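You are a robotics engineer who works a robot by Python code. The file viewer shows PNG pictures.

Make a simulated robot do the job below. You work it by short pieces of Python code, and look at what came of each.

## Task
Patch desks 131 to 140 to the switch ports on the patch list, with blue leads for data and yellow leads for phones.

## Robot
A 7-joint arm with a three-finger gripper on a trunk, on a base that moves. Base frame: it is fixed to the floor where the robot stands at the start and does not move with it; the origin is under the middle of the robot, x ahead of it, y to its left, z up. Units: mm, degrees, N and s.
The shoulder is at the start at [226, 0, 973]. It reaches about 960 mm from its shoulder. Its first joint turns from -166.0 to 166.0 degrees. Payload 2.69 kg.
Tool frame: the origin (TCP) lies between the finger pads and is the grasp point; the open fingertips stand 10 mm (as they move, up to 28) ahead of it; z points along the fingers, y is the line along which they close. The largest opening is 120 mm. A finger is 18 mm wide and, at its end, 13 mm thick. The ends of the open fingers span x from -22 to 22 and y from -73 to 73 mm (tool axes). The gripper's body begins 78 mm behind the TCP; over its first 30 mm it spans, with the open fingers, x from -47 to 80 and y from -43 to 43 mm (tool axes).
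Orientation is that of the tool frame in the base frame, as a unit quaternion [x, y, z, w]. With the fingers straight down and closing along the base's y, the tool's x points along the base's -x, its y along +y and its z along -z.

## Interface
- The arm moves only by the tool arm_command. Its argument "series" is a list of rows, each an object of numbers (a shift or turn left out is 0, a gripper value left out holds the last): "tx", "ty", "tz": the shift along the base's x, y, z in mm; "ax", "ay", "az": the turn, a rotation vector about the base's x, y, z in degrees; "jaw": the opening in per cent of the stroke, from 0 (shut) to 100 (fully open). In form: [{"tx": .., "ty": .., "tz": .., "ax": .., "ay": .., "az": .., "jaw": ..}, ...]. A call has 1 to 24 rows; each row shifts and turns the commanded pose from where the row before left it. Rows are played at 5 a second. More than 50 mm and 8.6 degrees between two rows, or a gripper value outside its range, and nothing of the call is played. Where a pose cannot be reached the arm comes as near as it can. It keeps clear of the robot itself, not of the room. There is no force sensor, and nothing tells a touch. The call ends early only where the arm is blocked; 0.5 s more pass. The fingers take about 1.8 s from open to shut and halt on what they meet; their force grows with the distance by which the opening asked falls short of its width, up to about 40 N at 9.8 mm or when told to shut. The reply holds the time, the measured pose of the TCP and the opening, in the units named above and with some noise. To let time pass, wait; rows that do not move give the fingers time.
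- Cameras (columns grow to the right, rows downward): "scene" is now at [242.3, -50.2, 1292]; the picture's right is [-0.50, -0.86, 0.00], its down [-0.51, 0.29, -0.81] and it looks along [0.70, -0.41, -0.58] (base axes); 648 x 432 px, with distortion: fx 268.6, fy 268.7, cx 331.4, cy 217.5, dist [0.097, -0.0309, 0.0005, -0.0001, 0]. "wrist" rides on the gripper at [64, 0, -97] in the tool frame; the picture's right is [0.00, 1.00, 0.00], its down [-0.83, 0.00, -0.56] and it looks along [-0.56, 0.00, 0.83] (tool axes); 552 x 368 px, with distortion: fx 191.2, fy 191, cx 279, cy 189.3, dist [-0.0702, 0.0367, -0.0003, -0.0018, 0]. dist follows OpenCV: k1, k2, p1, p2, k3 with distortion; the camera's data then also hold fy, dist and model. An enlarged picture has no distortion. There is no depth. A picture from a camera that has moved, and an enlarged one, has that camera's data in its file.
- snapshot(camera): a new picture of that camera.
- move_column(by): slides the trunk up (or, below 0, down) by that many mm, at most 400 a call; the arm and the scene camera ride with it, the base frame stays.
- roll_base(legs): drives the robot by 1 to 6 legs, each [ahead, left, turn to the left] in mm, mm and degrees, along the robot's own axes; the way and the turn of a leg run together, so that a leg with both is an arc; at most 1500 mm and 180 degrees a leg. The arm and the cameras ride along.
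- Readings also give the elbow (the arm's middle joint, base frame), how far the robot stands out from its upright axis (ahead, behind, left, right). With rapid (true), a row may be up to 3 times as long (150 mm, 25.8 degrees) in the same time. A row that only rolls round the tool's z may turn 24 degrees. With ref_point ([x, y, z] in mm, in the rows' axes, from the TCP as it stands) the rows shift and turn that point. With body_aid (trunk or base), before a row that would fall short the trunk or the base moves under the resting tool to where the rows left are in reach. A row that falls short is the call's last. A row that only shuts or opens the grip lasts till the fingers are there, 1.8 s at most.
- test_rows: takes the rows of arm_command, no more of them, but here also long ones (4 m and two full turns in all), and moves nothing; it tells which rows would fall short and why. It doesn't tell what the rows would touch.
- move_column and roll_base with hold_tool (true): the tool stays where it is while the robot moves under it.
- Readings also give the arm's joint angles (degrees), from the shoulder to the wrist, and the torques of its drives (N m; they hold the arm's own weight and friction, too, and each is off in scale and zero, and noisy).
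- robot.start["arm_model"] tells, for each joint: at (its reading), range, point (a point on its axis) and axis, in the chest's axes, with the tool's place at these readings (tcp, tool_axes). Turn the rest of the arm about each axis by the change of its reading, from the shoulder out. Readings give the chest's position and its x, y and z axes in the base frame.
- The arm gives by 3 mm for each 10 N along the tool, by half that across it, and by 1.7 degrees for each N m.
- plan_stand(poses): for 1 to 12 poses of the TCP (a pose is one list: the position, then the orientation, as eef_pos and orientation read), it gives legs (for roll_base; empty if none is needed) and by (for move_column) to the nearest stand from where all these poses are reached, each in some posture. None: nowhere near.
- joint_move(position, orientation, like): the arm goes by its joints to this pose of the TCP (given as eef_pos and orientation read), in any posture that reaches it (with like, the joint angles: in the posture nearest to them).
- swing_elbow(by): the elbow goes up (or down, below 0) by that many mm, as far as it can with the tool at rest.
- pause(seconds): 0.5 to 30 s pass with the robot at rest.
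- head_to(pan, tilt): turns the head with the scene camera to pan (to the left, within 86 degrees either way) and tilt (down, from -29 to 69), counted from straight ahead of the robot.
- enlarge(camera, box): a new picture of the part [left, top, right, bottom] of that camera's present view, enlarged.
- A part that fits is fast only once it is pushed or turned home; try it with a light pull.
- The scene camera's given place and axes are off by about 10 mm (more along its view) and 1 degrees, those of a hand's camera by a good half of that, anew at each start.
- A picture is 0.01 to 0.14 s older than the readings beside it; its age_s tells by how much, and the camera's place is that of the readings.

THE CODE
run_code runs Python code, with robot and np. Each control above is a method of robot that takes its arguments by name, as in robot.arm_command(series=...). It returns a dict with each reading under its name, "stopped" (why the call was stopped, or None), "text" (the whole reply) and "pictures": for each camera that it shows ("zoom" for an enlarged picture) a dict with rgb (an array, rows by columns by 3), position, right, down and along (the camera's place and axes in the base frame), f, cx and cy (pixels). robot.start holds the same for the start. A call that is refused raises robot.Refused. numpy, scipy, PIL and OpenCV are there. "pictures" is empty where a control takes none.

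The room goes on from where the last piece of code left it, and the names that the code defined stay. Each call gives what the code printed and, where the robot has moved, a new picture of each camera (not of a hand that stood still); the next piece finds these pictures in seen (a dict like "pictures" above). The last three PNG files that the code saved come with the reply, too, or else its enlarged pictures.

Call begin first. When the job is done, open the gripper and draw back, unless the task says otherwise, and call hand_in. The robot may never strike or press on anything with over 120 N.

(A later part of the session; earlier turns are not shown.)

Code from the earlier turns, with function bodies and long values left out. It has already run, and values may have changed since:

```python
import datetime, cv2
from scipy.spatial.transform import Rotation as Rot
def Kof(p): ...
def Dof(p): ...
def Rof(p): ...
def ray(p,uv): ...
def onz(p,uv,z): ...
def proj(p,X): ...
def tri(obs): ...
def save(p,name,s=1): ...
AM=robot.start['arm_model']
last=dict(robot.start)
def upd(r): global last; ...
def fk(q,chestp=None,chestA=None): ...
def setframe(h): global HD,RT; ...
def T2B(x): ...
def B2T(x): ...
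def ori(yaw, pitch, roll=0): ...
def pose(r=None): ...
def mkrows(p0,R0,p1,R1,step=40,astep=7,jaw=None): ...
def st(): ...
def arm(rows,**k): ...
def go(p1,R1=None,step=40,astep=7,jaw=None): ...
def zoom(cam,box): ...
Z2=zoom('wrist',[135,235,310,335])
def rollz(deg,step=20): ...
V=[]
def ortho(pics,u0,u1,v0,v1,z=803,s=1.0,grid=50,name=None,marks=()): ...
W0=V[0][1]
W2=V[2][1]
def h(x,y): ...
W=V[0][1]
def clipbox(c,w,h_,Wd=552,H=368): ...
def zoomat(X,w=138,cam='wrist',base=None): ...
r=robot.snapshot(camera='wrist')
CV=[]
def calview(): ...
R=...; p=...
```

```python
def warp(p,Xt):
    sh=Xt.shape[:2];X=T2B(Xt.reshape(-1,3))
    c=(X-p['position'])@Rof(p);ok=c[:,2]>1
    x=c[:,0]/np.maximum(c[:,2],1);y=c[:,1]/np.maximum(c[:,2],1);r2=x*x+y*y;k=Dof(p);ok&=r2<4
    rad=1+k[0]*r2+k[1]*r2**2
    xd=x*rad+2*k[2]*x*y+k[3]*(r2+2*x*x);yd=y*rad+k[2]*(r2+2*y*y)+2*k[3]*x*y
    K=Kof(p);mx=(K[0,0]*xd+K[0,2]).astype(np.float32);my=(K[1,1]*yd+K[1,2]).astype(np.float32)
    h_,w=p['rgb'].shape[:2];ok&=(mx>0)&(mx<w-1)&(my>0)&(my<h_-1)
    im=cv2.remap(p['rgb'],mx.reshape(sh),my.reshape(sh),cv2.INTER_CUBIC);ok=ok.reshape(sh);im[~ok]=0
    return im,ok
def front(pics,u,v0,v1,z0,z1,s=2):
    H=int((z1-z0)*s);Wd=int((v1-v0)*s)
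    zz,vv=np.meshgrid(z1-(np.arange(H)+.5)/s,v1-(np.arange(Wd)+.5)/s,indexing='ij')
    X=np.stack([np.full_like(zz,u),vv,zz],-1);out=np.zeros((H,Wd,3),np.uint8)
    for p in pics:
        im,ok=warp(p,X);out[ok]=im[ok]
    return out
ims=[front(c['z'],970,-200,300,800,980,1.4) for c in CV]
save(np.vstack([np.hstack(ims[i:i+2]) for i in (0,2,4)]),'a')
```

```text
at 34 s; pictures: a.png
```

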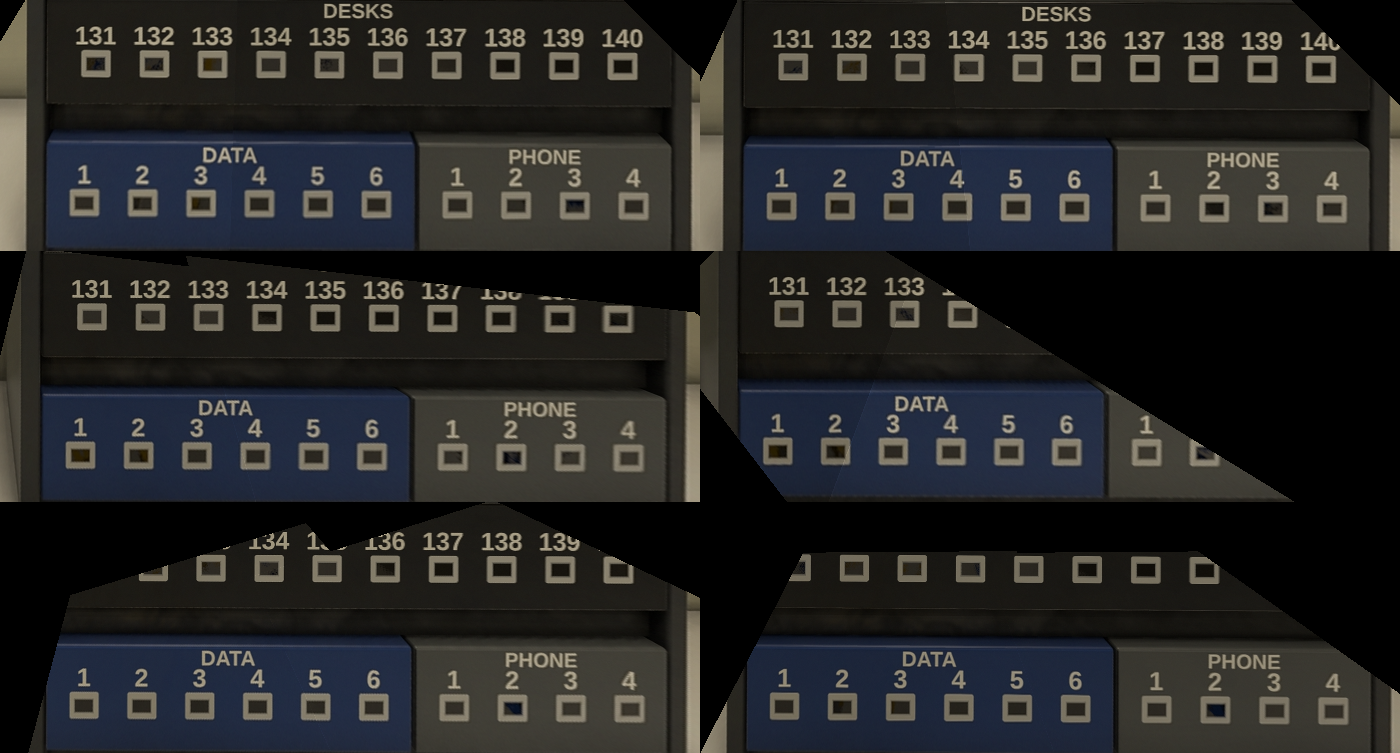

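```python
from scipy.optimize import least_squares
from scipy import ndimage as ndi
names=[str(131+i) for i in range(10)]+['D%d'%(i+1) for i in range(6)]+['P%d'%(i+1) for i in range(4)]
PORT={}
for i in range(10): PORT[str(131+i)]=np.array([970,233-42*i,932.])
for i in range(6): PORT['D%d'%(i+1)]=np.array([970,241-42*i,833.])
for i in range(4): PORT['P%d'%(i+1)]=np.array([970,-25-42*i,831.])
def detport(p,c,rng=6,s=5,fw=21.2,fh=19.2,dbg=False):
    hw=fw/2+rng+2;hh=fh/2+rng+2
    ys=np.arange(-hw,hw,1/s);zs=np.arange(-hh,hh,1/s)
    zz,vv=np.meshgrid(c[2]-zs,c[1]-ys,indexing='ij')
    im,ok=warp(p,np.stack([np.full_like(zz,c[0]),vv,zz],-1))
    if not ok.all(): return None
    g=ndi.gaussian_filter(im[...,:2].astype(np.float32).mean(-1),1.2)
    tw=int(round((fw+3)*s));th=int(round((fh+3)*s));t=np.zeros((th,tw),np.float32);m=int(round(1.5*s));t[m:-m,m:-m]=1;k=m+int(3.5*s);t[k:-k,k:-k]=0.2
    res=cv2.matchTemplate(g,t,cv2.TM_CCOEFF_NORMED);_,sc,_,(x,y)=cv2.minMaxLoc(res)
    if sc<.7: return None
    cx=x+(tw-1)/2;cy=y+(th-1)/2
    def edge(prof,e,sg):
        d=np.gradient(prof)*sg;a=int(max(0,e-1.6*s));b=int(min(len(d),e+1.6*s+1));w=np.clip(d[a:b]-.3*d[a:b].max(),0,None)
        return (w*np.arange(a,b)).sum()/max(w.sum(),1e-9)
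    px=g[int(cy-6*s):int(cy+6*s)].mean(0);py=g[:,int(cx-7*s):int(cx+7*s)].mean(1)
    l,r_=edge(px,cx-fw/2*s,1),edge(px,cx+fw/2*s,-1);t_,b=edge(py,cy-fh/2*s,1),edge(py,cy+fh/2*s,-1)
    X=np.array([c[0],c[1]-(ys[0]+(l+r_)/2/s),c[2]-(zs[0]+(t_+b)/2/s)])
    return X,sc,(r_-l)/s,(b-t_)/s
OBS=[]
for i,c in enumerate(CV):
    for z in c['z']:
        for n in names:
            d=detport(z,PORT[n])
            if d is None: continue
            dc=Rof(z).T@(T2B(d[0])-z['position']);OBS.append((i,n,dc/np.linalg.norm(dc),d))
print(len(OBS),np.median([o[3][1:] for o in OBS],0))
for c in CV:
    p,R=pose(c['r'])
    for w in [c['base']]+c['z']: print(R.T@(B2T(w['position'])-p),Rot.from_matrix(R.T@RT.T@Rof(w)).as_euler('xyz',degrees=True))
```

```text
110 [ 0.83 21.12 19.36]
[ 64.26   0.13 -98.91] [-33.72   0.03  89.76]
[ 64.26   0.13 -98.91] [-33.72   0.03  89.76]
[ 64.26   0.13 -98.91] [-33.72   0.03  89.76]
[ 63.64  -0.44 -98.75] [-33.67  -0.18  89.77]
[ 63.64  -0.44 -98.75] [-33.67  -0.18  89.77]
[ 63.64  -0.44 -98.75] [-33.67  -0.18  89.77]
[ 63.69   1.2  -98.68] [-33.69  -0.07  89.72]
[ 63.69   1.2  -98.68] [-33.69  -0.07  89.72]
[ 63.69   1.2  -98.68] [-33.69  -0.07  89.72]
[ 63.54  -0.71 -97.52] [-33.8    0.08  89.73]
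[ 63.54  -0.71 -97.52] [-33.8    0.08  89.73]
[ 63.54  -0.71 -97.52] [-33.8    0.08  89.73]
[ 61.24  -0.51 -97.18] [-33.68   0.05  89.7 ]
[ 61.24  -0.51 -97.18] [-33.68   0.05  89.7 ]
[ 61.24  -0.51 -97.18] [-33.68   0.05  89.7 ]
[ 61.31  -0.08 -98.64] [-33.8    0.05  89.78]
[ 61.31  -0.08 -98.64] [-33.8    0.05  89.78]
[ 61.31  -0.08 -98.64] [-33.8    0.05  89.78]
at 34 s; pictures: none, as the robot has not moved
```

```python
for k in range(6):
    r=upd(robot.pause(seconds=0.5));w=robot.snapshot(camera='wrist')['pictures']['wrist']
    print(r['eef_pos'],r['orientation'],w['position'],w['along'].tolist(),r['joint angles'],r['chest position'])
def portmodel(x):
    u,v,z,yaw,sp,dz,dv,dvp,du=x
    R=Rot.from_euler('z',yaw,degrees=True).as_matrix();o=np.array([u,v,z]);P={}
    for i in range(10): P[str(131+i)]=o+R@np.array([0,(4.5-i)*sp,0])
    for i in range(6): P['D%d'%(i+1)]=o+R@np.array([du,dv-i*sp,-dz])
    for i in range(4): P['P%d'%(i+1)]=o+R@np.array([du,dvp-i*sp,-dz])
    return P
def resid(x):
    P=portmodel(x[6:15]);dR=Rot.from_rotvec(x[3:6],degrees=True).as_matrix();out=[]
    for i,n,dc,_ in OBS:
        w=CV[i]['base'];R=Rof(w);o=w['position']+R@x[:3];c=(R@dR).T@(T2B(P[n])-o)
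        out+=list(np.cross(c,dc))
    return np.array(out)
x0=np.r_[np.zeros(6),970,44,932,0,42,100,197,-69,0]
sol=least_squares(resid,x0,loss='soft_l1',f_scale=.3);print(sol.x,np.sqrt(np.mean(resid(sol.x)**2)))
J=sol.jac;print(np.sqrt(np.diag(np.linalg.inv(J.T@J)))*.3)
e=resid(sol.x).reshape(-1,3)
for i in range(len(CV)): 
    m=[o[0]==i for o in OBS];print(i,sum(m),e[m].mean(0),e[m].std(0))
```

```text
[823.7, -185.0, 930.0] [0.889, -0.181, 0.412, 0.087] [ 791.1 -170.3 1040.5] [0.2501, -0.1161, -0.9612] [37.4, 99.4, -88.8, 113.7, -130.3, 78.1, 82.8] [115.5, -48.8, 1032.7]
[823.7, -185.0, 930.0] [0.889, -0.181, 0.412, 0.087] [ 791.1 -170.3 1040.5] [0.2501, -0.1161, -0.9613] [37.4, 99.4, -88.8, 113.7, -130.3, 78.1, 82.8] [115.5, -48.8, 1032.7]
[823.7, -185.0, 930.0] [0.889, -0.181, 0.412, 0.087] [ 791.1 -170.3 1040.5] [0.2501, -0.116, -0.9613] [37.4, 99.4, -88.8, 113.7, -130.3, 78.1, 82.8] [115.5, -48.8, 1032.7]
[823.7, -185.0, 930.0] [0.889, -0.181, 0.412, 0.087] [ 791.1 -170.3 1040.5] [0.25, -0.116, -0.9613] [37.4, 99.4, -88.8, 113.7, -130.3, 78.1, 82.8] [115.5, -48.8, 1032.7]
[823.7, -185.0, 930.0] [0.889, -0.181, 0.412, 0.087] [ 791.1 -170.3 1040.5] [0.25, -0.116, -0.9613] [37.5, 99.4, -88.8, 113.7, -130.3, 78.1, 82.8] [115.5, -48.8, 1032.7]
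[823.7, -185.0, 930.0] [0.889, -0.181, 0.412, 0.087] [ 791.1 -170.3 1040.5] [0.25, -0.116, -0.9613] [37.4, 99.4, -88.8, 113.7, -130.3, 78.1, 82.8] [115.5, -48.8, 1032.7]
[  4.03  -4.71   1.45  -0.21  -0.09  -0.48 975.94  42.01 931.42   0.23  41.89 100.53 196.49 -71.11   0.31] 0.3277693264161788
[0.48 0.37 0.36 0.05 0.04 0.07 0.23 0.22 0.31 0.08 0.05 0.22 0.27 0.26 0.22]
0 27 [-0.04  0.16  0.13] [0.11 0.18 0.11]
1 22 [-0.06 -0.42 -0.19] [0.09 0.31 0.14]
2 22 [0.31 0.33 0.07] [0.16 0.2  0.11]
3 14 [-0.23 -0.21 -0.12] [0.16 0.22 0.14]
4 15 [ 0.12 -0.59 -0.31] [0.11 0.46 0.28]
5 10 [-0.29  0.34  0.35] [0.16 0.31 0.09]
at 37 s; pictures: scene, wrist
```

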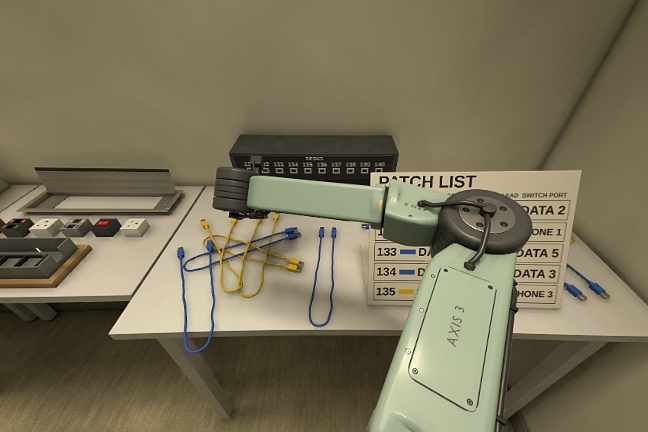

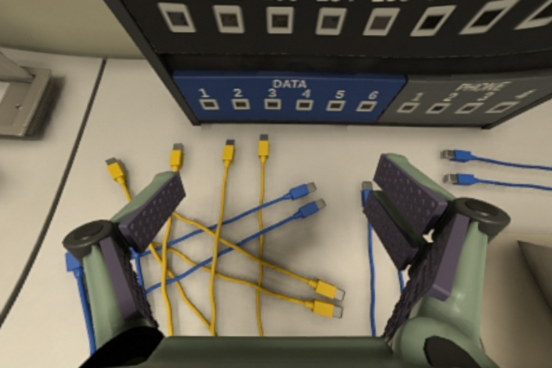

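```python
CAL=sol.x[:6].copy(); PM=sol.x[6:].copy(); PORT=portmodel(PM)
def fix(p):
    if p.get('fixed'): return p
    q=dict(p);R=Rof(p);U,_,Vt=np.linalg.svd(R);R=U@Vt
    q['position']=p['position']+R@CAL[:3];R2=R@Rot.from_rotvec(CAL[3:6],degrees=True).as_matrix()
    q['right'],q['down'],q['along']=R2.T;q['fixed']=True;q['raw']=(np.array(p['position']),R);return q
MP=np.array([63.0,0,-98.2]);MR=Rot.from_euler('xyz',[-33.73,0,89.75],degrees=True).as_matrix()
def toolof(p):
    o,R=fix(p)['raw'];Rt=RT.T@R@MR.T;return B2T(o)-Rt@MP,Rt
def wsnap(): return fix(robot.snapshot(camera='wrist')['pictures']['wrist'])
def wz(X,w=92,base=None):
    base=base or wsnap();c=proj(base,T2B(X))[0];return fix(zoom('wrist',clipbox(c,w,w*2/3)))
for k,v in PORT.items(): print(k,v)
# table height by photo-consistency
A=fix(CV[5]['base']);B=fix(CV[2]['base']);C=fix(V[0][1]);D=fix(CV[3]['base'])
for z in range(756,784,3):
    o=[cv2.cvtColor(ortho([p],870,950,130,320,z=z,s=1,grid=0),cv2.COLOR_RGB2LAB)[...,2].astype(float) for p in (A,B,C,D)]
    print(z,[round(np.corrcoef(o[0].ravel(),x.ravel())[0,1],3) for x in o[1:]])
Za=wz([880,200,770],130);Zb=wz([840,120,770],92);Zc=wz([730,90,770],92)
```

```text
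131 [975.17 230.52 931.42]
132 [975.34 188.63 931.42]
133 [975.51 146.74 931.42]
134 [975.68 104.85 931.42]
135 [975.85  62.96 931.42]
136 [976.03  21.06 931.42]
137 [976.2  -20.83 931.42]
138 [976.37 -62.72 931.42]
139 [ 976.54 -104.61  931.42]
140 [ 976.71 -146.5   931.42]
D1 [975.44 238.5  830.89]
D2 [975.61 196.61 830.89]
D3 [975.78 154.72 830.89]
D4 [975.96 112.83 830.89]
D5 [976.13  70.94 830.89]
D6 [976.3   29.04 830.89]
P1 [976.54 -29.1  830.89]
P2 [976.71 -70.99 830.89]
P3 [ 976.88 -112.88  830.89]
P4 [ 977.05 -154.77  830.89]
756 [np.float64(-0.175), np.float64(0.79), np.float64(-0.183)]
759 [np.float64(-0.18), np.float64(0.798), np.float64(-0.184)]
762 [np.float64(-0.172), np.float64(0.808), np.float64(-0.172)]
765 [np.float64(-0.144), np.float64(0.819), np.float64(-0.141)]
768 [np.float64(-0.091), np.float64(0.831), np.float64(-0.086)]
771 [np.float64(-0.011), np.float64(0.841), np.float64(-0.002)]
774 [np.float64(0.099), np.float64(0.848), np.float64(0.112)]
777 [np.float64(0.237), np.float64(0.849), np.float64(0.255)]
780 [np.float64(0.4), np.float64(0.846), np.float64(0.421)]
783 [np.float64(0.577), np.float64(0.837), np.float64(0.6)]
at 37 s; pictures: 092_zoom.png, 094_zoom.png, 096_zoom.png
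```

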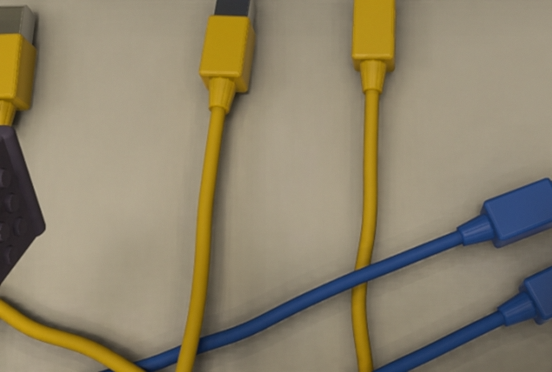

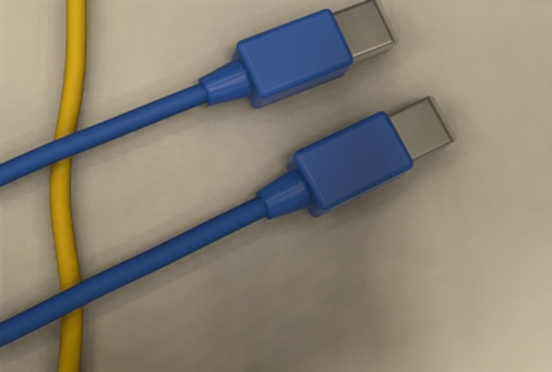

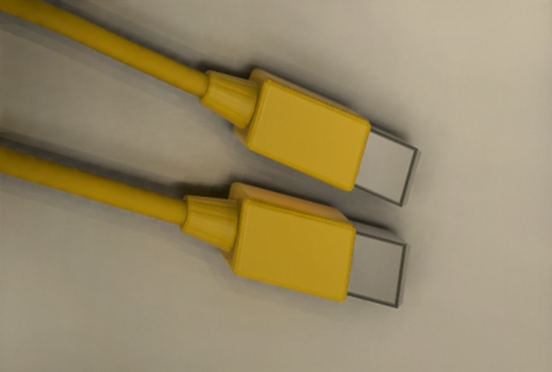

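```python
for z in range(780,804,2):
    o=[cv2.cvtColor(ortho([p],870,950,130,320,z=z,s=1,grid=0),cv2.COLOR_RGB2LAB)[...,2].astype(float) for p in (A,B,D)]
    print(z,[float(round(np.corrcoef(o[0].ravel(),x.ravel())[0,1],3)) for x in o[1:]])
save(CV[2]['base'],'a',2);save(CV[1]['base'],'b',2);save(V[1][1],'c',2)
```

```text
780 [0.4, 0.421]
782 [0.518, 0.54]
784 [0.635, 0.657]
786 [0.743, 0.765]
788 [0.832, 0.85]
790 [0.89, 0.903]
792 [0.907, 0.913]
794 [0.88, 0.879]
796 [0.813, 0.804]
798 [0.715, 0.702]
800 [0.601, 0.586]
802 [0.484, 0.468]
at 37 s; pictures: a.png, b.png, c.png
```

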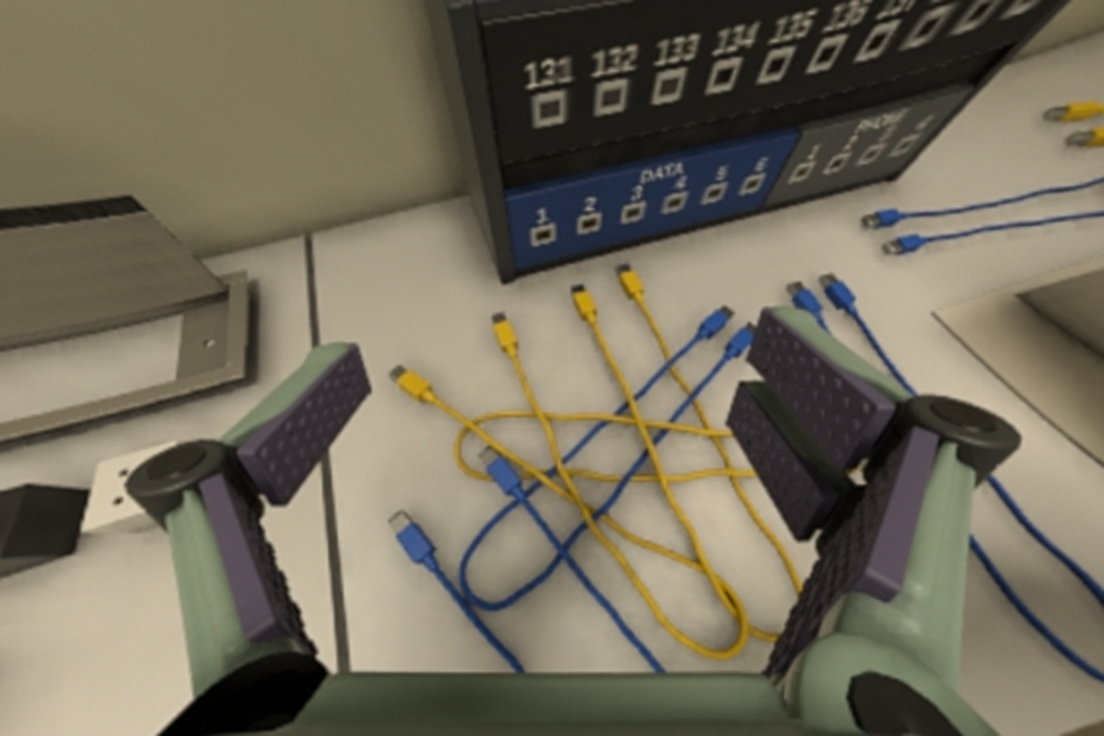

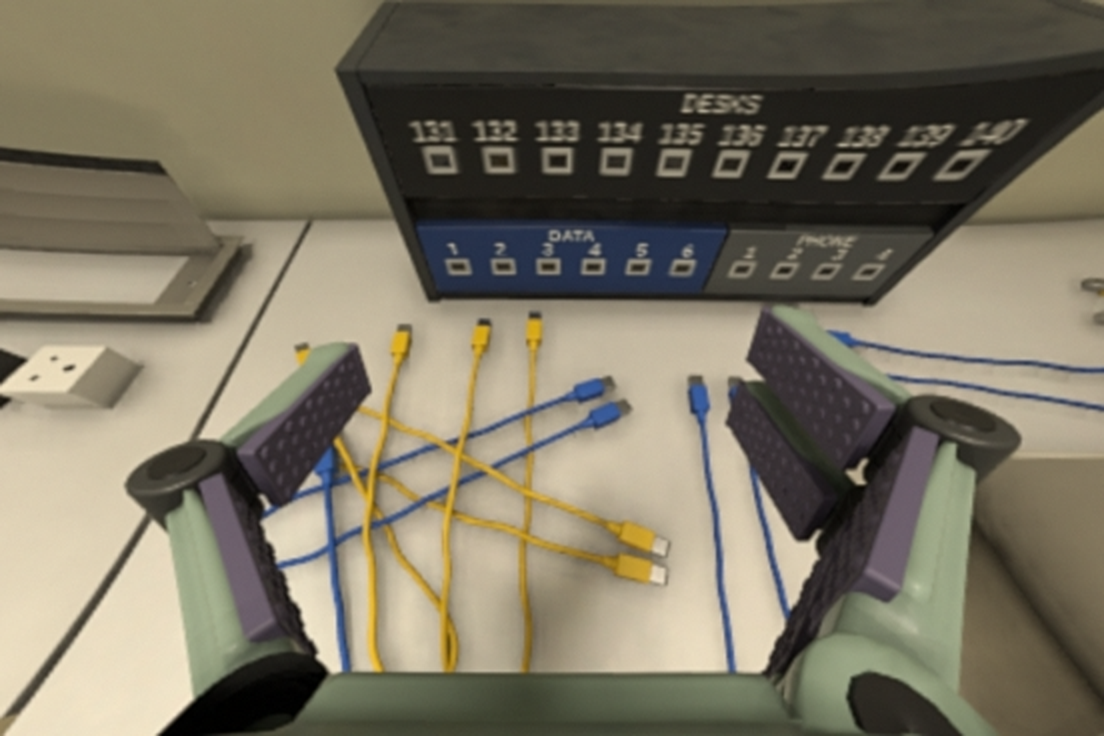

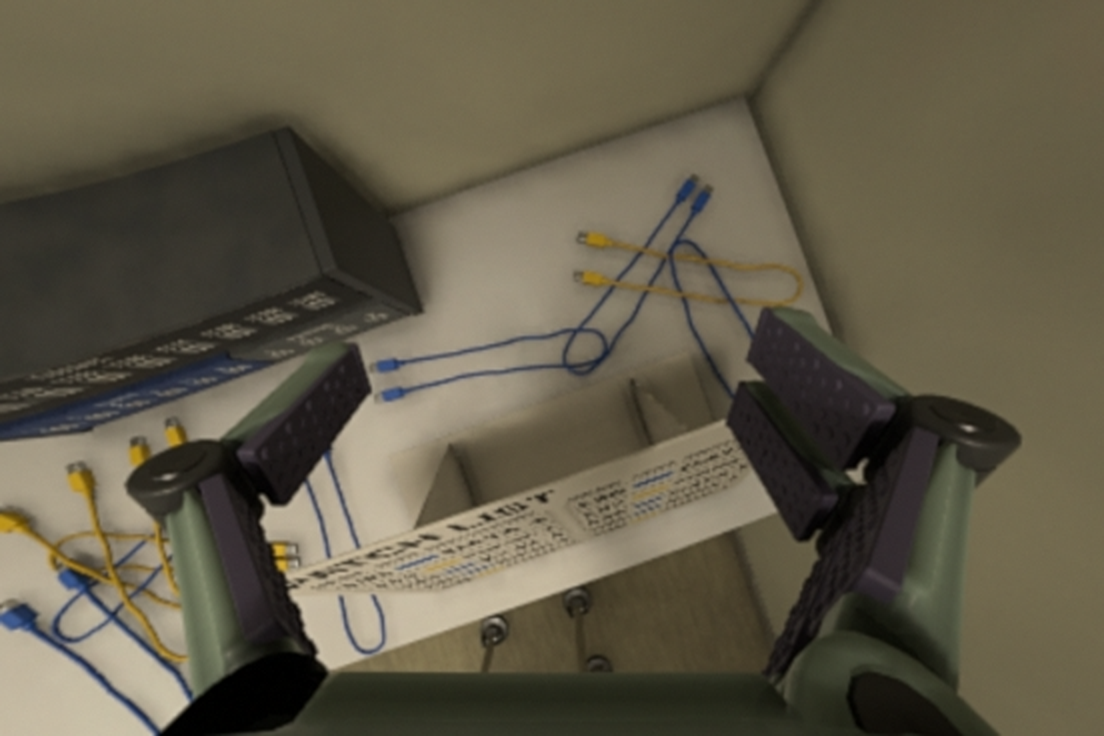

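```python
a_,b_,c_=fix(CV[2]['base']),fix(CV[1]['base']),fix(V[1][1]);w0=fix(V[0][1]);w2=fix(V[2][1])
def tt(n,*o):
    X,e=tri([(p,h(*uv)) for p,uv in o]);print(n,B2T(X),np.round(e,1));return B2T(X)
tt('list base rear-left',(a_,(933,314)),(c_,(391,456)))
tt('panel bl',(a_,(502,283)),(b_,(428,301)),(w0,(448,199)),(w2,(420,229)))
tt('panel br',(b_,(873,304)),(c_,(423,314)),(w0,(832,207)),(w2,(818,238)))
tt('panel tl',(b_,(338,70)),(w0,(370,66)),(w2,(318,36)))
tt('panel tr',(c_,(340,270)),(w0,(1091,45)),(w2,(1059,20)))
tt('table back left',(a_,(311,235)),(b_,(311,221)),(w0,(311,88)),(w2,(298,142)))
for n,uv in [('far corner',(748,97)),('lst rr',(692,352)),('lst front',(440,590)),('right edge',(830,325))]: print(n,B2T(onz(c_,h(*uv),784)))
print('front left',B2T(onz(w0,h(310,530),784)),B2T(onz(w0,h(1100,541),784)))
for uv in [(300,568),(725,420)]:
    o,d=ray(c_,h(*uv));o=B2T(o);d=B2T(d);print([o+d*(z-o[2])/d[2] for z in (1000,1030,1060)])
for uv in [(998,358),(1100,360)]:
    o,d=ray(w0,h(*uv));o=B2T(o);d=B2T(d);print([o+d*(z-o[2])/d[2] for z in (1000,1030,1060)])
S=seen['scene']
for uv in [(371,173),(581,170)]:
    o,d=ray(S,uv);o=B2T(o);d=B2T(d);print([o+d*(z-o[2])/d[2] for z in (1000,1030,1060)])
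print(B2T(onz(S,(367,304),784)),B2T(onz(S,(560,308),784)),B2T(onz(S,(110,335),784)))
ortho([fix(Zb)],820,880,90,170,z=799,s=8,grid=10,name='a')
```

```text
list base rear-left [811.57 -91.46 783.  ] [1.2 1.2]
panel bl [975.3  281.5  785.23] [1.4 0.8 2.3 2.2]
panel br [ 976.6  -193.03  783.13] [2.9 2.4 0.7 1.3]
panel tl [976.53 280.35 983.81] [1.3 0.9 2.1]
panel tr [ 977.88 -196.02  982.83] [3.4 2.7 0.9]
table back left [1110.77  454.87  782.66] [2.2 0.9 3.2 3. ]
far corner [1111.62 -707.2   784.  ]
lst rr [ 809.21 -514.33  784.  ]
lst front [619.37 -93.24 784.  ]
right edge [ 781.41 -706.95  784.  ]
front left [566.56 453.13 784.  ] [ 571.22 -505.23  784.  ]
[array([ 760.88, -100.46, 1000.  ]), array([ 768.26, -125.07, 1030.  ]), array([ 775.64, -149.67, 1060.  ])]
[array([ 761.69, -443.84, 1000.  ]), array([ 768.98, -432.34, 1030.  ]), array([ 776.28, -420.83, 1060.  ])]
[array([ 777.21, -143.81, 1000.  ]), array([ 775.37, -108.13, 1030.  ]), array([ 773.54,  -72.45, 1060.  ])]
[array([ 776.1 , -200.13, 1000.  ]), array([ 774.4 , -157.55, 1030.  ]), array([ 772.7 , -114.98, 1060.  ])]
[array([ 832.31,  -99.05, 1000.  ]), array([ 781.78,  -90.45, 1030.  ]), array([ 731.25,  -81.85, 1060.  ])]
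[array([ 834.84, -588.46, 1000.  ]), array([ 784.09, -537.2 , 1030.  ]), array([ 733.34, -485.94, 1060.  ])]
[606.44 -83.75 784.  ] [ 605.34 -509.98  784.  ] [544.93 454.12 784.  ]
at 37 s; pictures: a.png
```

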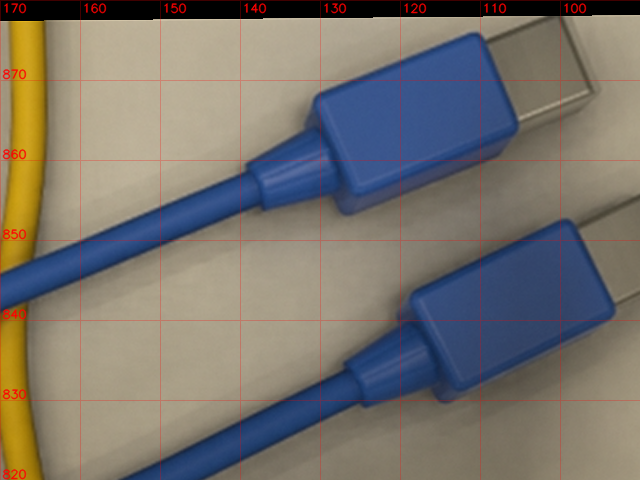

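```python
ZT=783.5
go([720,200,1080],ori(0,60))
go([640,250,1050],ori(0,90),jaw=12)
rollz(-90);st()
r=upd(robot.head_to(pan=25,tilt=30))
S=robot.snapshot(camera='scene')['pictures']['scene']
p,R=pose();G1=zoomat(p+[0,0,70],w=240,cam='scene',base=S)
```

```text
t 41.2 pos [ 639.95  247.96 1050.8 ] z [ 0.  0. -1.] x [0. 1. 0.] gap 14.2 q [18.8, 108.2, -68.8, 93.3, -69.5, 108.8, -8.7] elb [ 555.07  -81.53 1153.  ]
at 42 s; pictures: scene, wrist, 102_zoom.png
```

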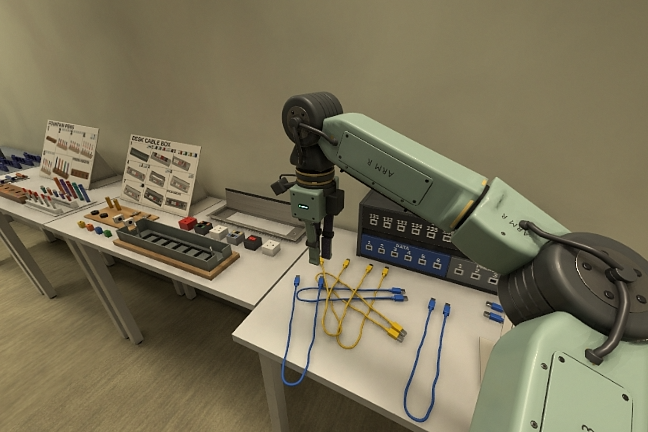

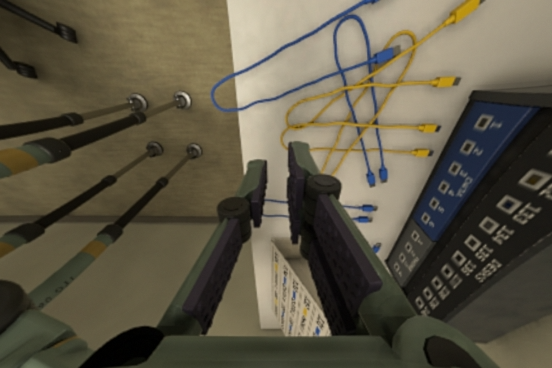

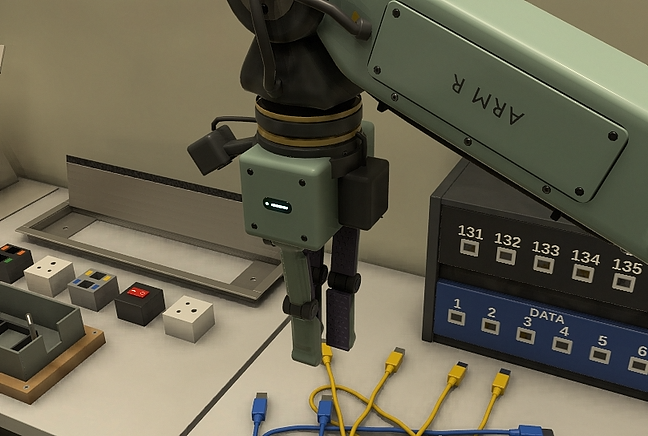

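```python
go([560,260,1270]);p,R=pose()
S=robot.snapshot(camera='scene')['pictures']['scene'];d=p-B2T(S['position']);az=np.degrees(np.arctan2(d[1],d[0]));print(az)
go(p,ori(az+90,90));st()
upd(robot.head_to(pan=az,tilt=0))
def sideview(name,ax=0,s=3):
    S=robot.snapshot(camera='scene')['pictures']['scene'];p,R=toolof(wsnap())
    G=zoomat(p+[0,0,70],w=230,cam='scene',base=S)
    zz,xx=np.meshgrid(np.arange(-200,50,1/s),np.arange(110,-110,-1/s),indexing='ij')
    im,_=warp(G,p+xx[...,None]*R[:,ax]+zz[...,None]*R[:,2]);im=(255*(im/255.)**.7).astype(np.uint8);ov=im.copy()
    for z in range(-200,50,20): cv2.line(ov,(0,(z+200)*s),(im.shape[1],(z+200)*s),(255,0,0),1);cv2.putText(im,str(z),(2,(z+200)*s-2),0,.4,(255,0,0))
    for x in range(-100,110,20): cv2.line(ov,((110-x)*s,0),((110-x)*s,im.shape[0]),(255,0,0),1);cv2.putText(im,str(x),((110-x)*s,12),0,.4,(255,0,0))
    im=cv2.addWeighted(ov,.3,im,.7,0);return im
i1=sideview('a');rollz(180);i2=sideview('b');save(np.hstack([i1,i2]),'a')
rollz(-90);i3=sideview('c',1);save(i3,'b');st()
```

```text
32.14873440810677
t 45.1 pos [ 589.36  256.45 1182.7 ] z [-0.    0.01 -1.  ] x [-0.53  0.85  0.01] gap 14.2 q [16.3, 123.2, -63.8, 82.5, -56.6, 115.6, -40.1] elb [ 515.98  -51.69 1245.5 ]
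t 50.2 pos [ 589.08  256.33 1185.3 ] z [ 0.    0.01 -1.  ] x [0.85 0.53 0.01] gap 14.2 q [16.4, 123.3, -63.6, 82.4, -56.6, 115.5, 49.6] elb [ 514.49  -50.48 1242.7 ]
at 50 s; pictures: scene, wrist, a.png, b.png
```

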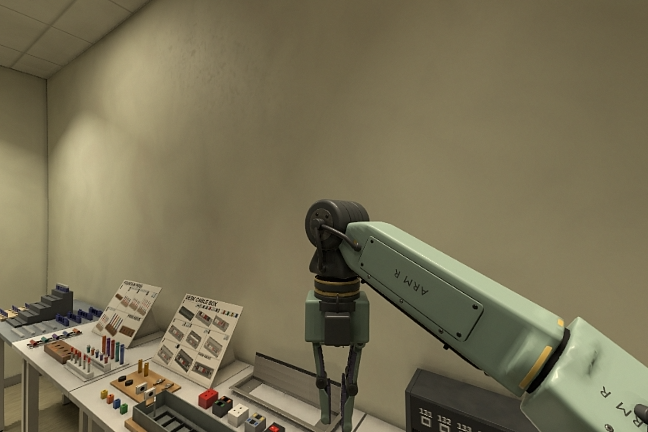

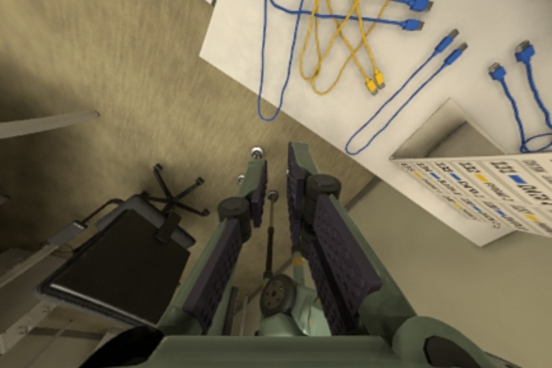

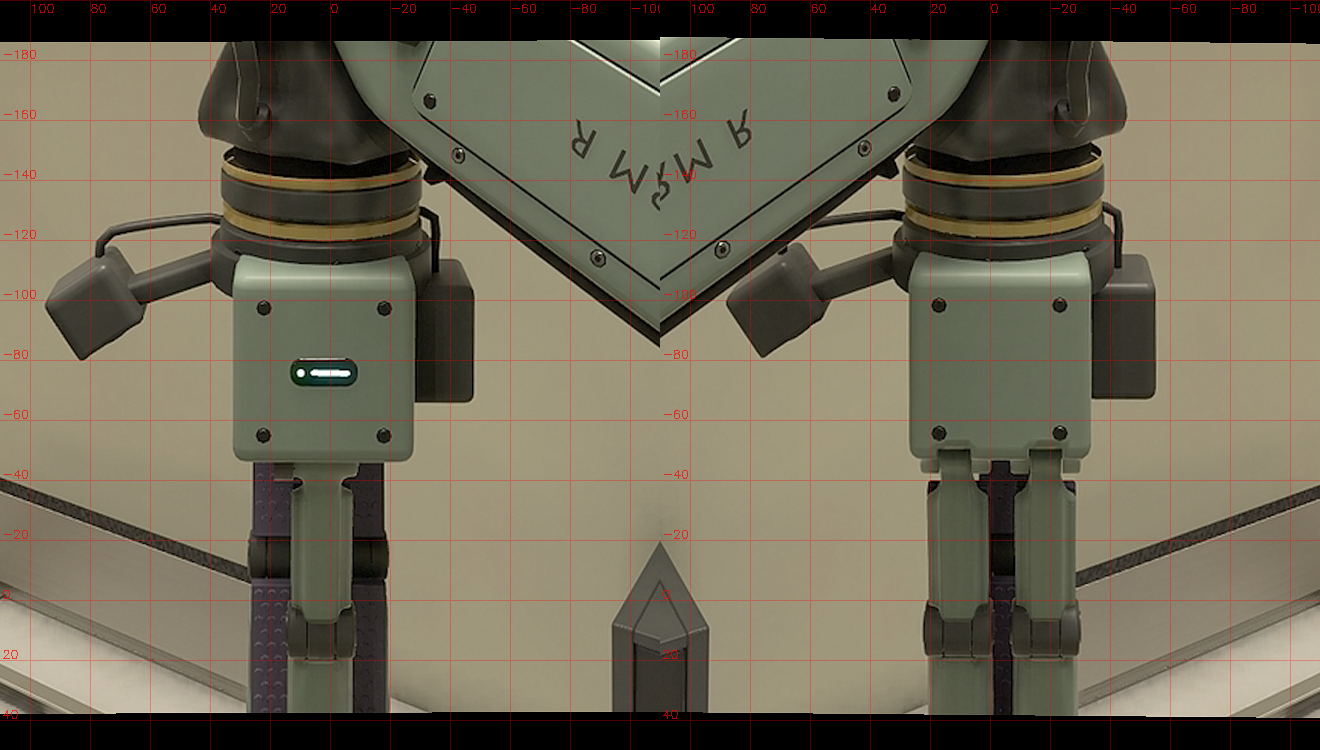

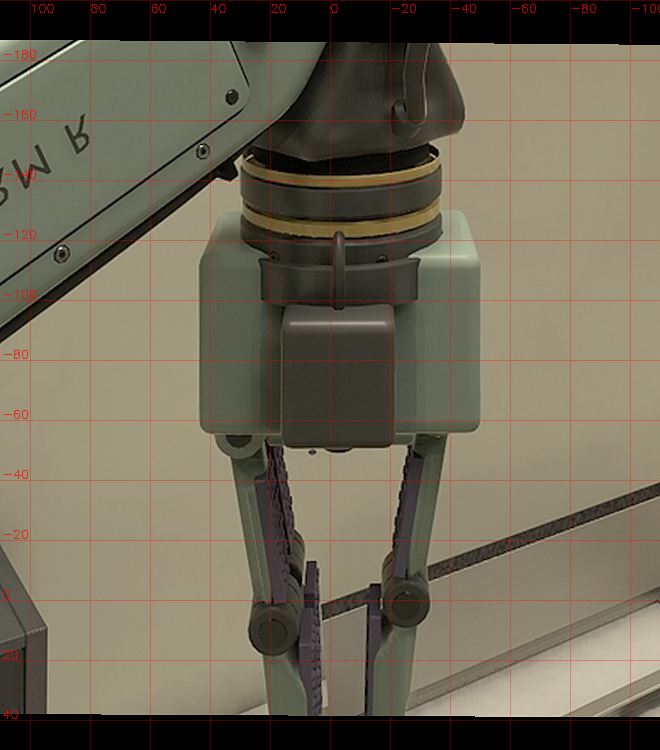

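```python
def go(p1,R1=None,step=40,astep=7,jaw=None,quiet=False):
    p,R=pose()
    if R1 is None: R1=R
    r=arm(mkrows(p,R,p1,R1,step,astep,jaw));p,R=pose()
    e=np.linalg.norm(p-p1);a=np.degrees(Rot.from_matrix(R@R1.T).magnitude())
    if e>6 or a>2: print('OFF TARGET',p-np.array(p1),a,r['text'].split('time:')[0])
    return r
upd(robot.head_to(pan=az,tilt=20))
F=fix(zoom('wrist',[232,130,324,222]))
print(F['rgb'].shape);save(F,'f',2)
def side2(ax=0,s=5):
    S=robot.snapshot(camera='scene')['pictures']['scene'];p,R=toolof(wsnap())
    G=zoomat(p+[0,0,10],w=140,cam='scene',base=S)
    zz,xx=np.meshgrid(np.arange(-80,70,1/s),np.arange(50,-50,-1/s),indexing='ij')
    im,_=warp(G,p+xx[...,None]*R[:,ax]+zz[...,None]*R[:,2]);im=(255*(im/255.)**.7).astype(np.uint8);ov=im.copy()
    for z in range(-80,70,10): cv2.line(ov,(0,(z+80)*s),(im.shape[1],(z+80)*s),(255,0,0),1);cv2.putText(im,str(z),(2,(z+80)*s-2),0,.4,(255,0,0))
    for x in range(-40,50,10): cv2.line(ov,((50-x)*s,0),((50-x)*s,im.shape[0]),(255,0,0),1);cv2.putText(im,str(x),((50-x)*s,12),0,.4,(255,0,0))
    return cv2.addWeighted(ov,.3,im,.7,0)
i1=side2(1);rollz(-90);i2=side2(0);save(np.hstack([i1,i2]),'a')
```

```text
(372, 552, 3)
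at 53 s; pictures: scene, wrist, f.png, a.png
```

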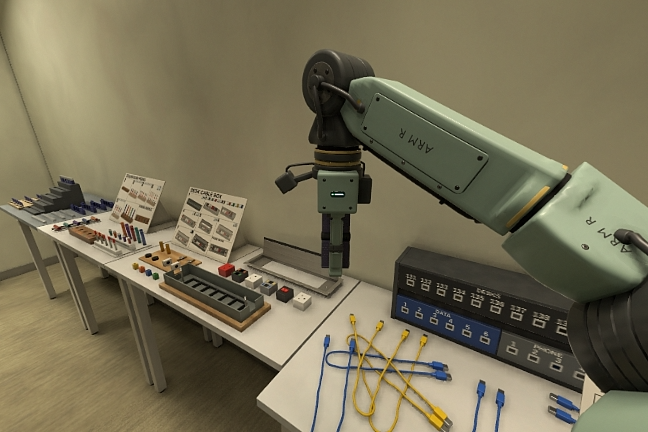

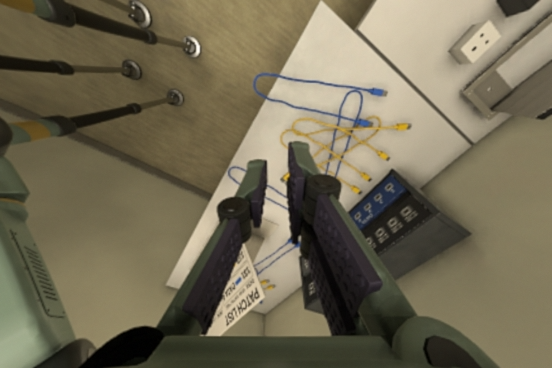

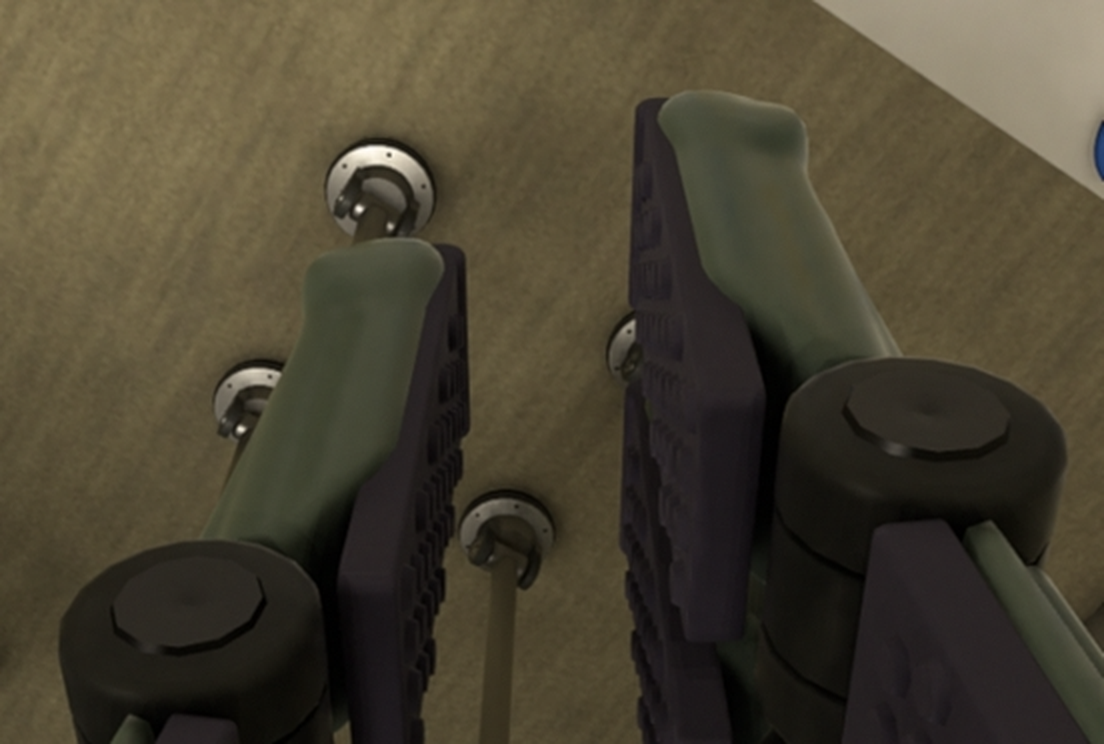

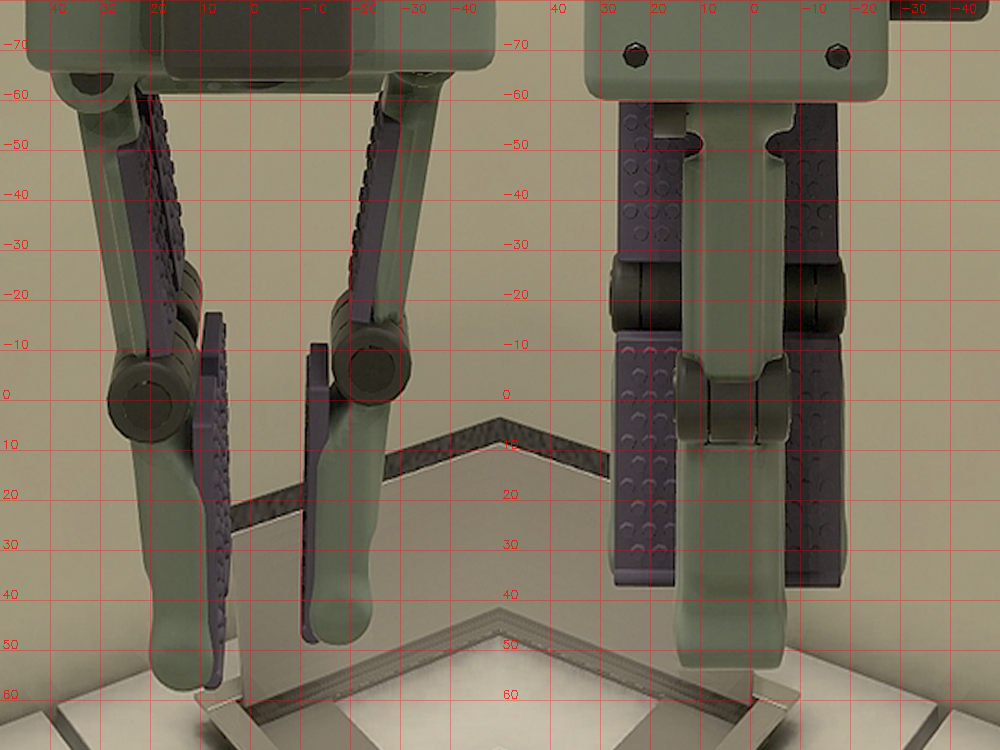

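```python
def intool(p):
    o,R=toolof(p);q=dict(p);q['position']=R.T@(B2T(p['position'])-o)
    q['right'],q['down'],q['along']=(R.T@RT.T@Rof(p)).T;return q
Ft=intool(F);print(Ft['position'])
for uv,x in [((464,248),9),((637,101),22),((630,305),4),((469,432),-9),((621,545),-22)]:
    o,d=ray(Ft,h(*uv));print(x,o+d*(x-o[0])/d[0])
p,R=pose()
go([700,200,1080],ori(0,90,180-1e-3) if False else ori(90,90))
rollz(-90);st()
upd(robot.head_to(pan=0,tilt=40))
```

```text
[ 66.13   4.01 -94.38]
9 [ 9.   -4.35 26.14]
22 [22.   10.06 26.84]
4 [ 4.   10.1  25.57]
-9 [-9.   -4.26 25.04]
-22 [-22.    10.16  25.47]
t 55.8 pos [ 701.17  200.44 1079.5 ] z [ 0.  0. -1.] x [-1. -0. -0.] gap 14.2 q [22.1, 110.7, -69.7, 83.0, -70.6, 111.2, -111.8] elb [ 550.33  -95.48 1171.1 ]
at 57 s; pictures: scene, wrist
```

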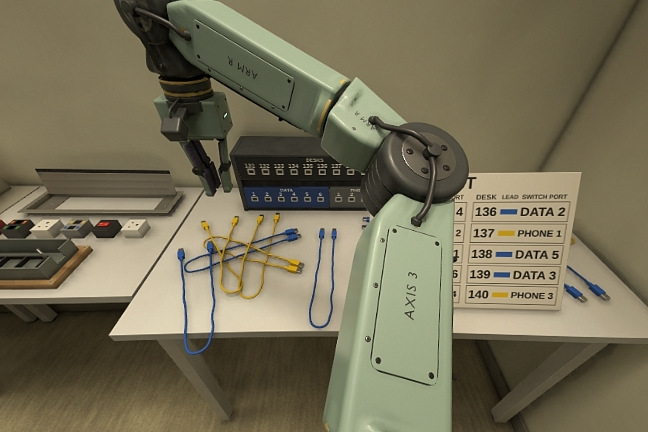

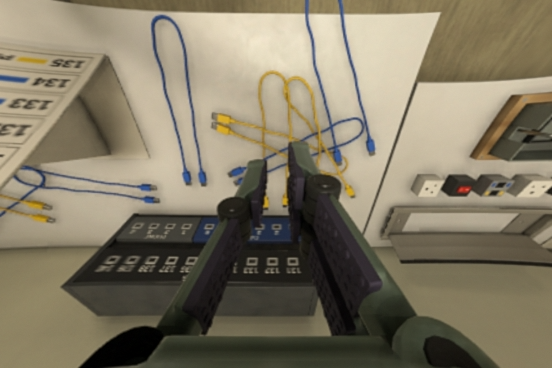

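```python
def sd_box(P,lo,hi):
    lo=np.array(lo);hi=np.array(hi);d=np.maximum(lo-P,P-hi)
    return np.linalg.norm(np.maximum(d,0),axis=-1)+np.minimum(d.max(-1),0)
def sd_list(P):
    tri_=np.array([[613,783.],[812,783],[775,1043]]);Q=P[:,[0,2]];ds=[];ins=np.ones(len(P),bool)
    for i in range(3):
        a,b=tri_[i],tri_[(i+1)%3];t=np.clip((Q-a)@(b-a)/((b-a)@(b-a)),0,1);ds.append(np.linalg.norm(Q-a-t[:,None]*(b-a),axis=1))
        ins&=((b-a)[0]*(Q-a)[:,1]-(b-a)[1]*(Q-a)[:,0])>0
    d2=np.min(ds,0)*np.where(ins,-1,1);dv=np.maximum(-516-P[:,1],P[:,1]+89);d=np.stack([d2,dv],1)
    return np.linalg.norm(np.maximum(d,0),axis=1)+np.minimum(d.max(1),0)
def obst(P):
    return dict(list=sd_list(P),panel=sd_box(P,[976,-196,780],[1115,282,984]),wall=np.minimum(1113-P[:,0],P[:,1]+709),table=sd_box(P,[567,-707,740],[1112,1500,ZT]))
def boxpts(lo,hi,n=4):
    return np.array(np.meshgrid(*[np.linspace(a,b,n) for a,b in zip(lo,hi)])).reshape(3,-1).T
GP=np.vstack([boxpts([-29,-45,-150],[29,45,-80]),boxpts([-49.5,-19,-142],[-28,19,-98]),boxpts([58,-22,-132],[92,22,-92])])
def fingerpts(gap): return np.vstack([boxpts([-22,gap/2,-25],[22,gap/2+15,27],3),boxpts([-9,-gap/2-15,-25],[9,-gap/2,27],3)])+[0,2.9,0]
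def clear(q,gap=30):
    tcp,R,pts,ax=fk(q);tcp=B2T(tcp);R=RT.T@R;pts=B2T(pts);S_,E,Wc=pts[1],pts[3],pts[5];out={}
    t=np.linspace(0,1,12)[:,None]
    parts=dict(upper=(S_+t*(E-S_),65),fore=(E+t*(Wc-E),55),wrist=(Wc+t*(tcp-150*R[:,2]-Wc),48),hand=(tcp+GP@R.T,0),fing=(tcp+fingerpts(gap)@R.T,0))
    for n,(P,r) in parts.items():
        for o,d in obst(P).items(): out[n+'-'+o]=float(d.min()-r)
    return out
QL=np.array(AM['range'])
def ik(q,p,R,it=30):
    q=np.array(q,float);pB=T2B(p);RB=RT@R
    for _ in range(it):
        t,Rc,pts,ax=fk(q);e=np.r_[(pB-t)/300,Rot.from_matrix(RB@Rc.T).as_rotvec()]
        if np.abs(e).max()<1e-4: break
        J=np.vstack([np.cross(ax,t-pts).T/300,ax.T]);fr=np.ones(7)
        for _ in range(3):
            Jf=J*fr;dq=np.degrees(Jf.T@np.linalg.solve(Jf@Jf.T+1e-4*np.eye(6),e));bad=((q+dq<QL[:,0])|(q+dq>QL[:,1]))&(fr>0)
            if not bad.any(): break
            fr[bad]=0
        q=np.clip(q+dq*min(1,15/max(np.abs(dq).max(),1e-9)),QL[:,0],QL[:,1])
    return q,np.abs(e).max()
def pathcheck(wps,gap=30,q=None,start=None):
    q=np.array(last['joint angles'] if q is None else q);p,R=start or pose();worst={};err=0
    for p1,R1 in wps:
        p1=np.array(p1,float);rv=Rot.from_matrix(R1@R.T).as_rotvec();n=max(1,int(np.linalg.norm(p1-p)/30),int(np.linalg.norm(rv)/.15))
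        for k in range(1,n+1):
            q,e=ik(q,p+(p1-p)*k/n,Rot.from_rotvec(rv*k/n).as_matrix()@R);err=max(err,e)
            for a,b in clear(q,gap).items(): worst[a]=min(worst.get(a,1e9),b)
        p,R=p1,R1
    return {a:round(b) for a,b in worst.items() if b<40},q.round(),round(float(err),3)
r=upd(robot.roll_base(legs=[[140,20,0]]));st();print(r['robot x, y, heading'],{a:round(b) for a,b in clear(last['joint angles']).items() if b<150})
TIP=np.array([0,2.9,27.])
def tcpfor(tip,R): return np.array(tip,float)-R@TIP
R77=ori(0,77,180)
for n in ['D1','P4']:
    print(n,pathcheck([(tcpfor([920,PORT[n][1],1000],R77),R77),(tcpfor(PORT[n]+[-22,0,0],R77),R77)]))
```

```text
t 58.8 pos [ 840.42  222.35 1078.3 ] z [ 0.  0. -1.] x [-1.  0. -0.] gap 14.2 q [22.1, 110.7, -69.8, 83.0, -70.6, 111.2, -111.5] elb [ 688.41  -74.93 1171.3 ]
[137.4, -38.0, -22.7] {'upper-list': 92, 'fore-list': 102, 'fing-panel': 131}
D1 ({'upper-list': 1, 'fore-list': 11, 'wrist-panel': 17, 'hand-panel': 2, 'fing-panel': 1}, array([  21.,   95.,  -88.,   87.,  -97.,   87., -114.]), 0.0)
P4 ({'fore-list': -39, 'wrist-panel': 16, 'hand-list': 38, 'hand-panel': 1, 'fing-panel': 0}, array([  62.,   85.,  -77.,   90., -101.,   91., -155.]), 0.0)
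at 59 s; pictures: scene, wrist
```

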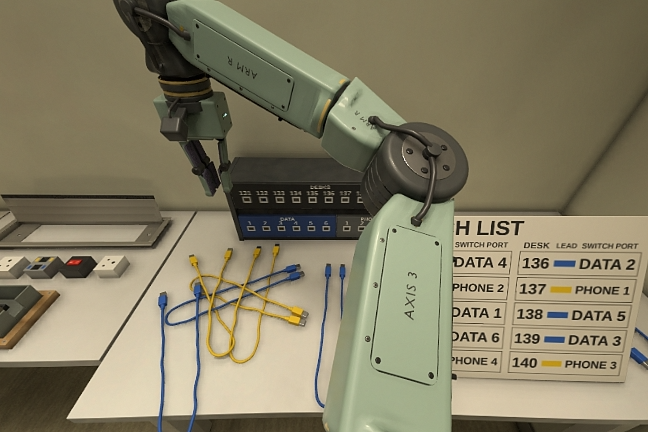

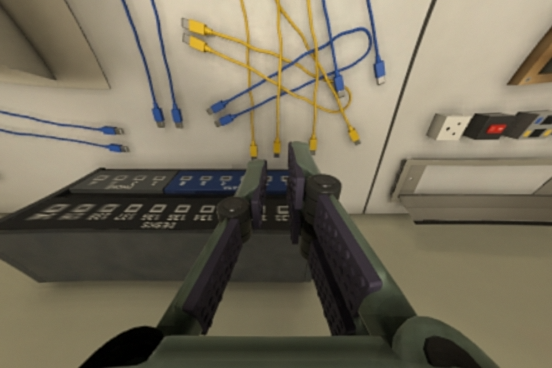

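```python
def fkT(q):
    t,R,pts,ax=fk(q);return B2T(t),RT.T@R,B2T(pts)
qa=np.array([-45,115,-70,35,-70,45,-30.])
t,R,pts=fkT(qa);print(t,R[:,2],R[:,0],pts[3],pts[5])
qb,e=ik([-70,115,70,35,70,45,30],t,R,100);print(qb,e,fkT(qb)[2][3])
q0=np.array(last['joint angles'])
for a,b in [(q0,qa),(qa,qb)]:
    for s in np.linspace(0,1,6):
        q=a+(b-a)*s;print(fkT(q)[0],{k:round(v) for k,v in clear(q).items() if v<150})
upd(robot.head_to(pan=60,tilt=25))
```

```text
[ 600.84  801.28 1339.98] [-0.15  0.97 -0.19] [-0.24  0.15  0.96] [ 571.14  271.42 1197.14] [ 637.14  573.16 1385.34]
[-70.   110.08  70.    35.    84.8    3.22  30.  ] 1.0326891303812944 [ 513.01  323.34 1169.01]
[ 841.69  221.98 1079.1 ] {'upper-list': 92, 'fore-list': 102, 'fing-panel': 131}
[ 839.25  368.29 1109.51] {'upper-list': 115, 'fore-list': 125}
[ 808.33  507.45 1155.2 ] {}
[ 753.55  629.89 1212.37] {}
[ 681.82  728.92 1275.91] {}
[ 600.84  801.28 1339.98] {}
[ 600.84  801.28 1339.98] {}
[ 493.13  699.99 1570.93] {}
[ 593.09  547.3  1713.37] {}
[ 783.57  486.69 1692.66] {}
[ 913.45  540.97 1570.16] {}
[ 946.    637.57 1431.91] {'fing-wall': 123}
at 60 s; pictures: scene, wrist
```

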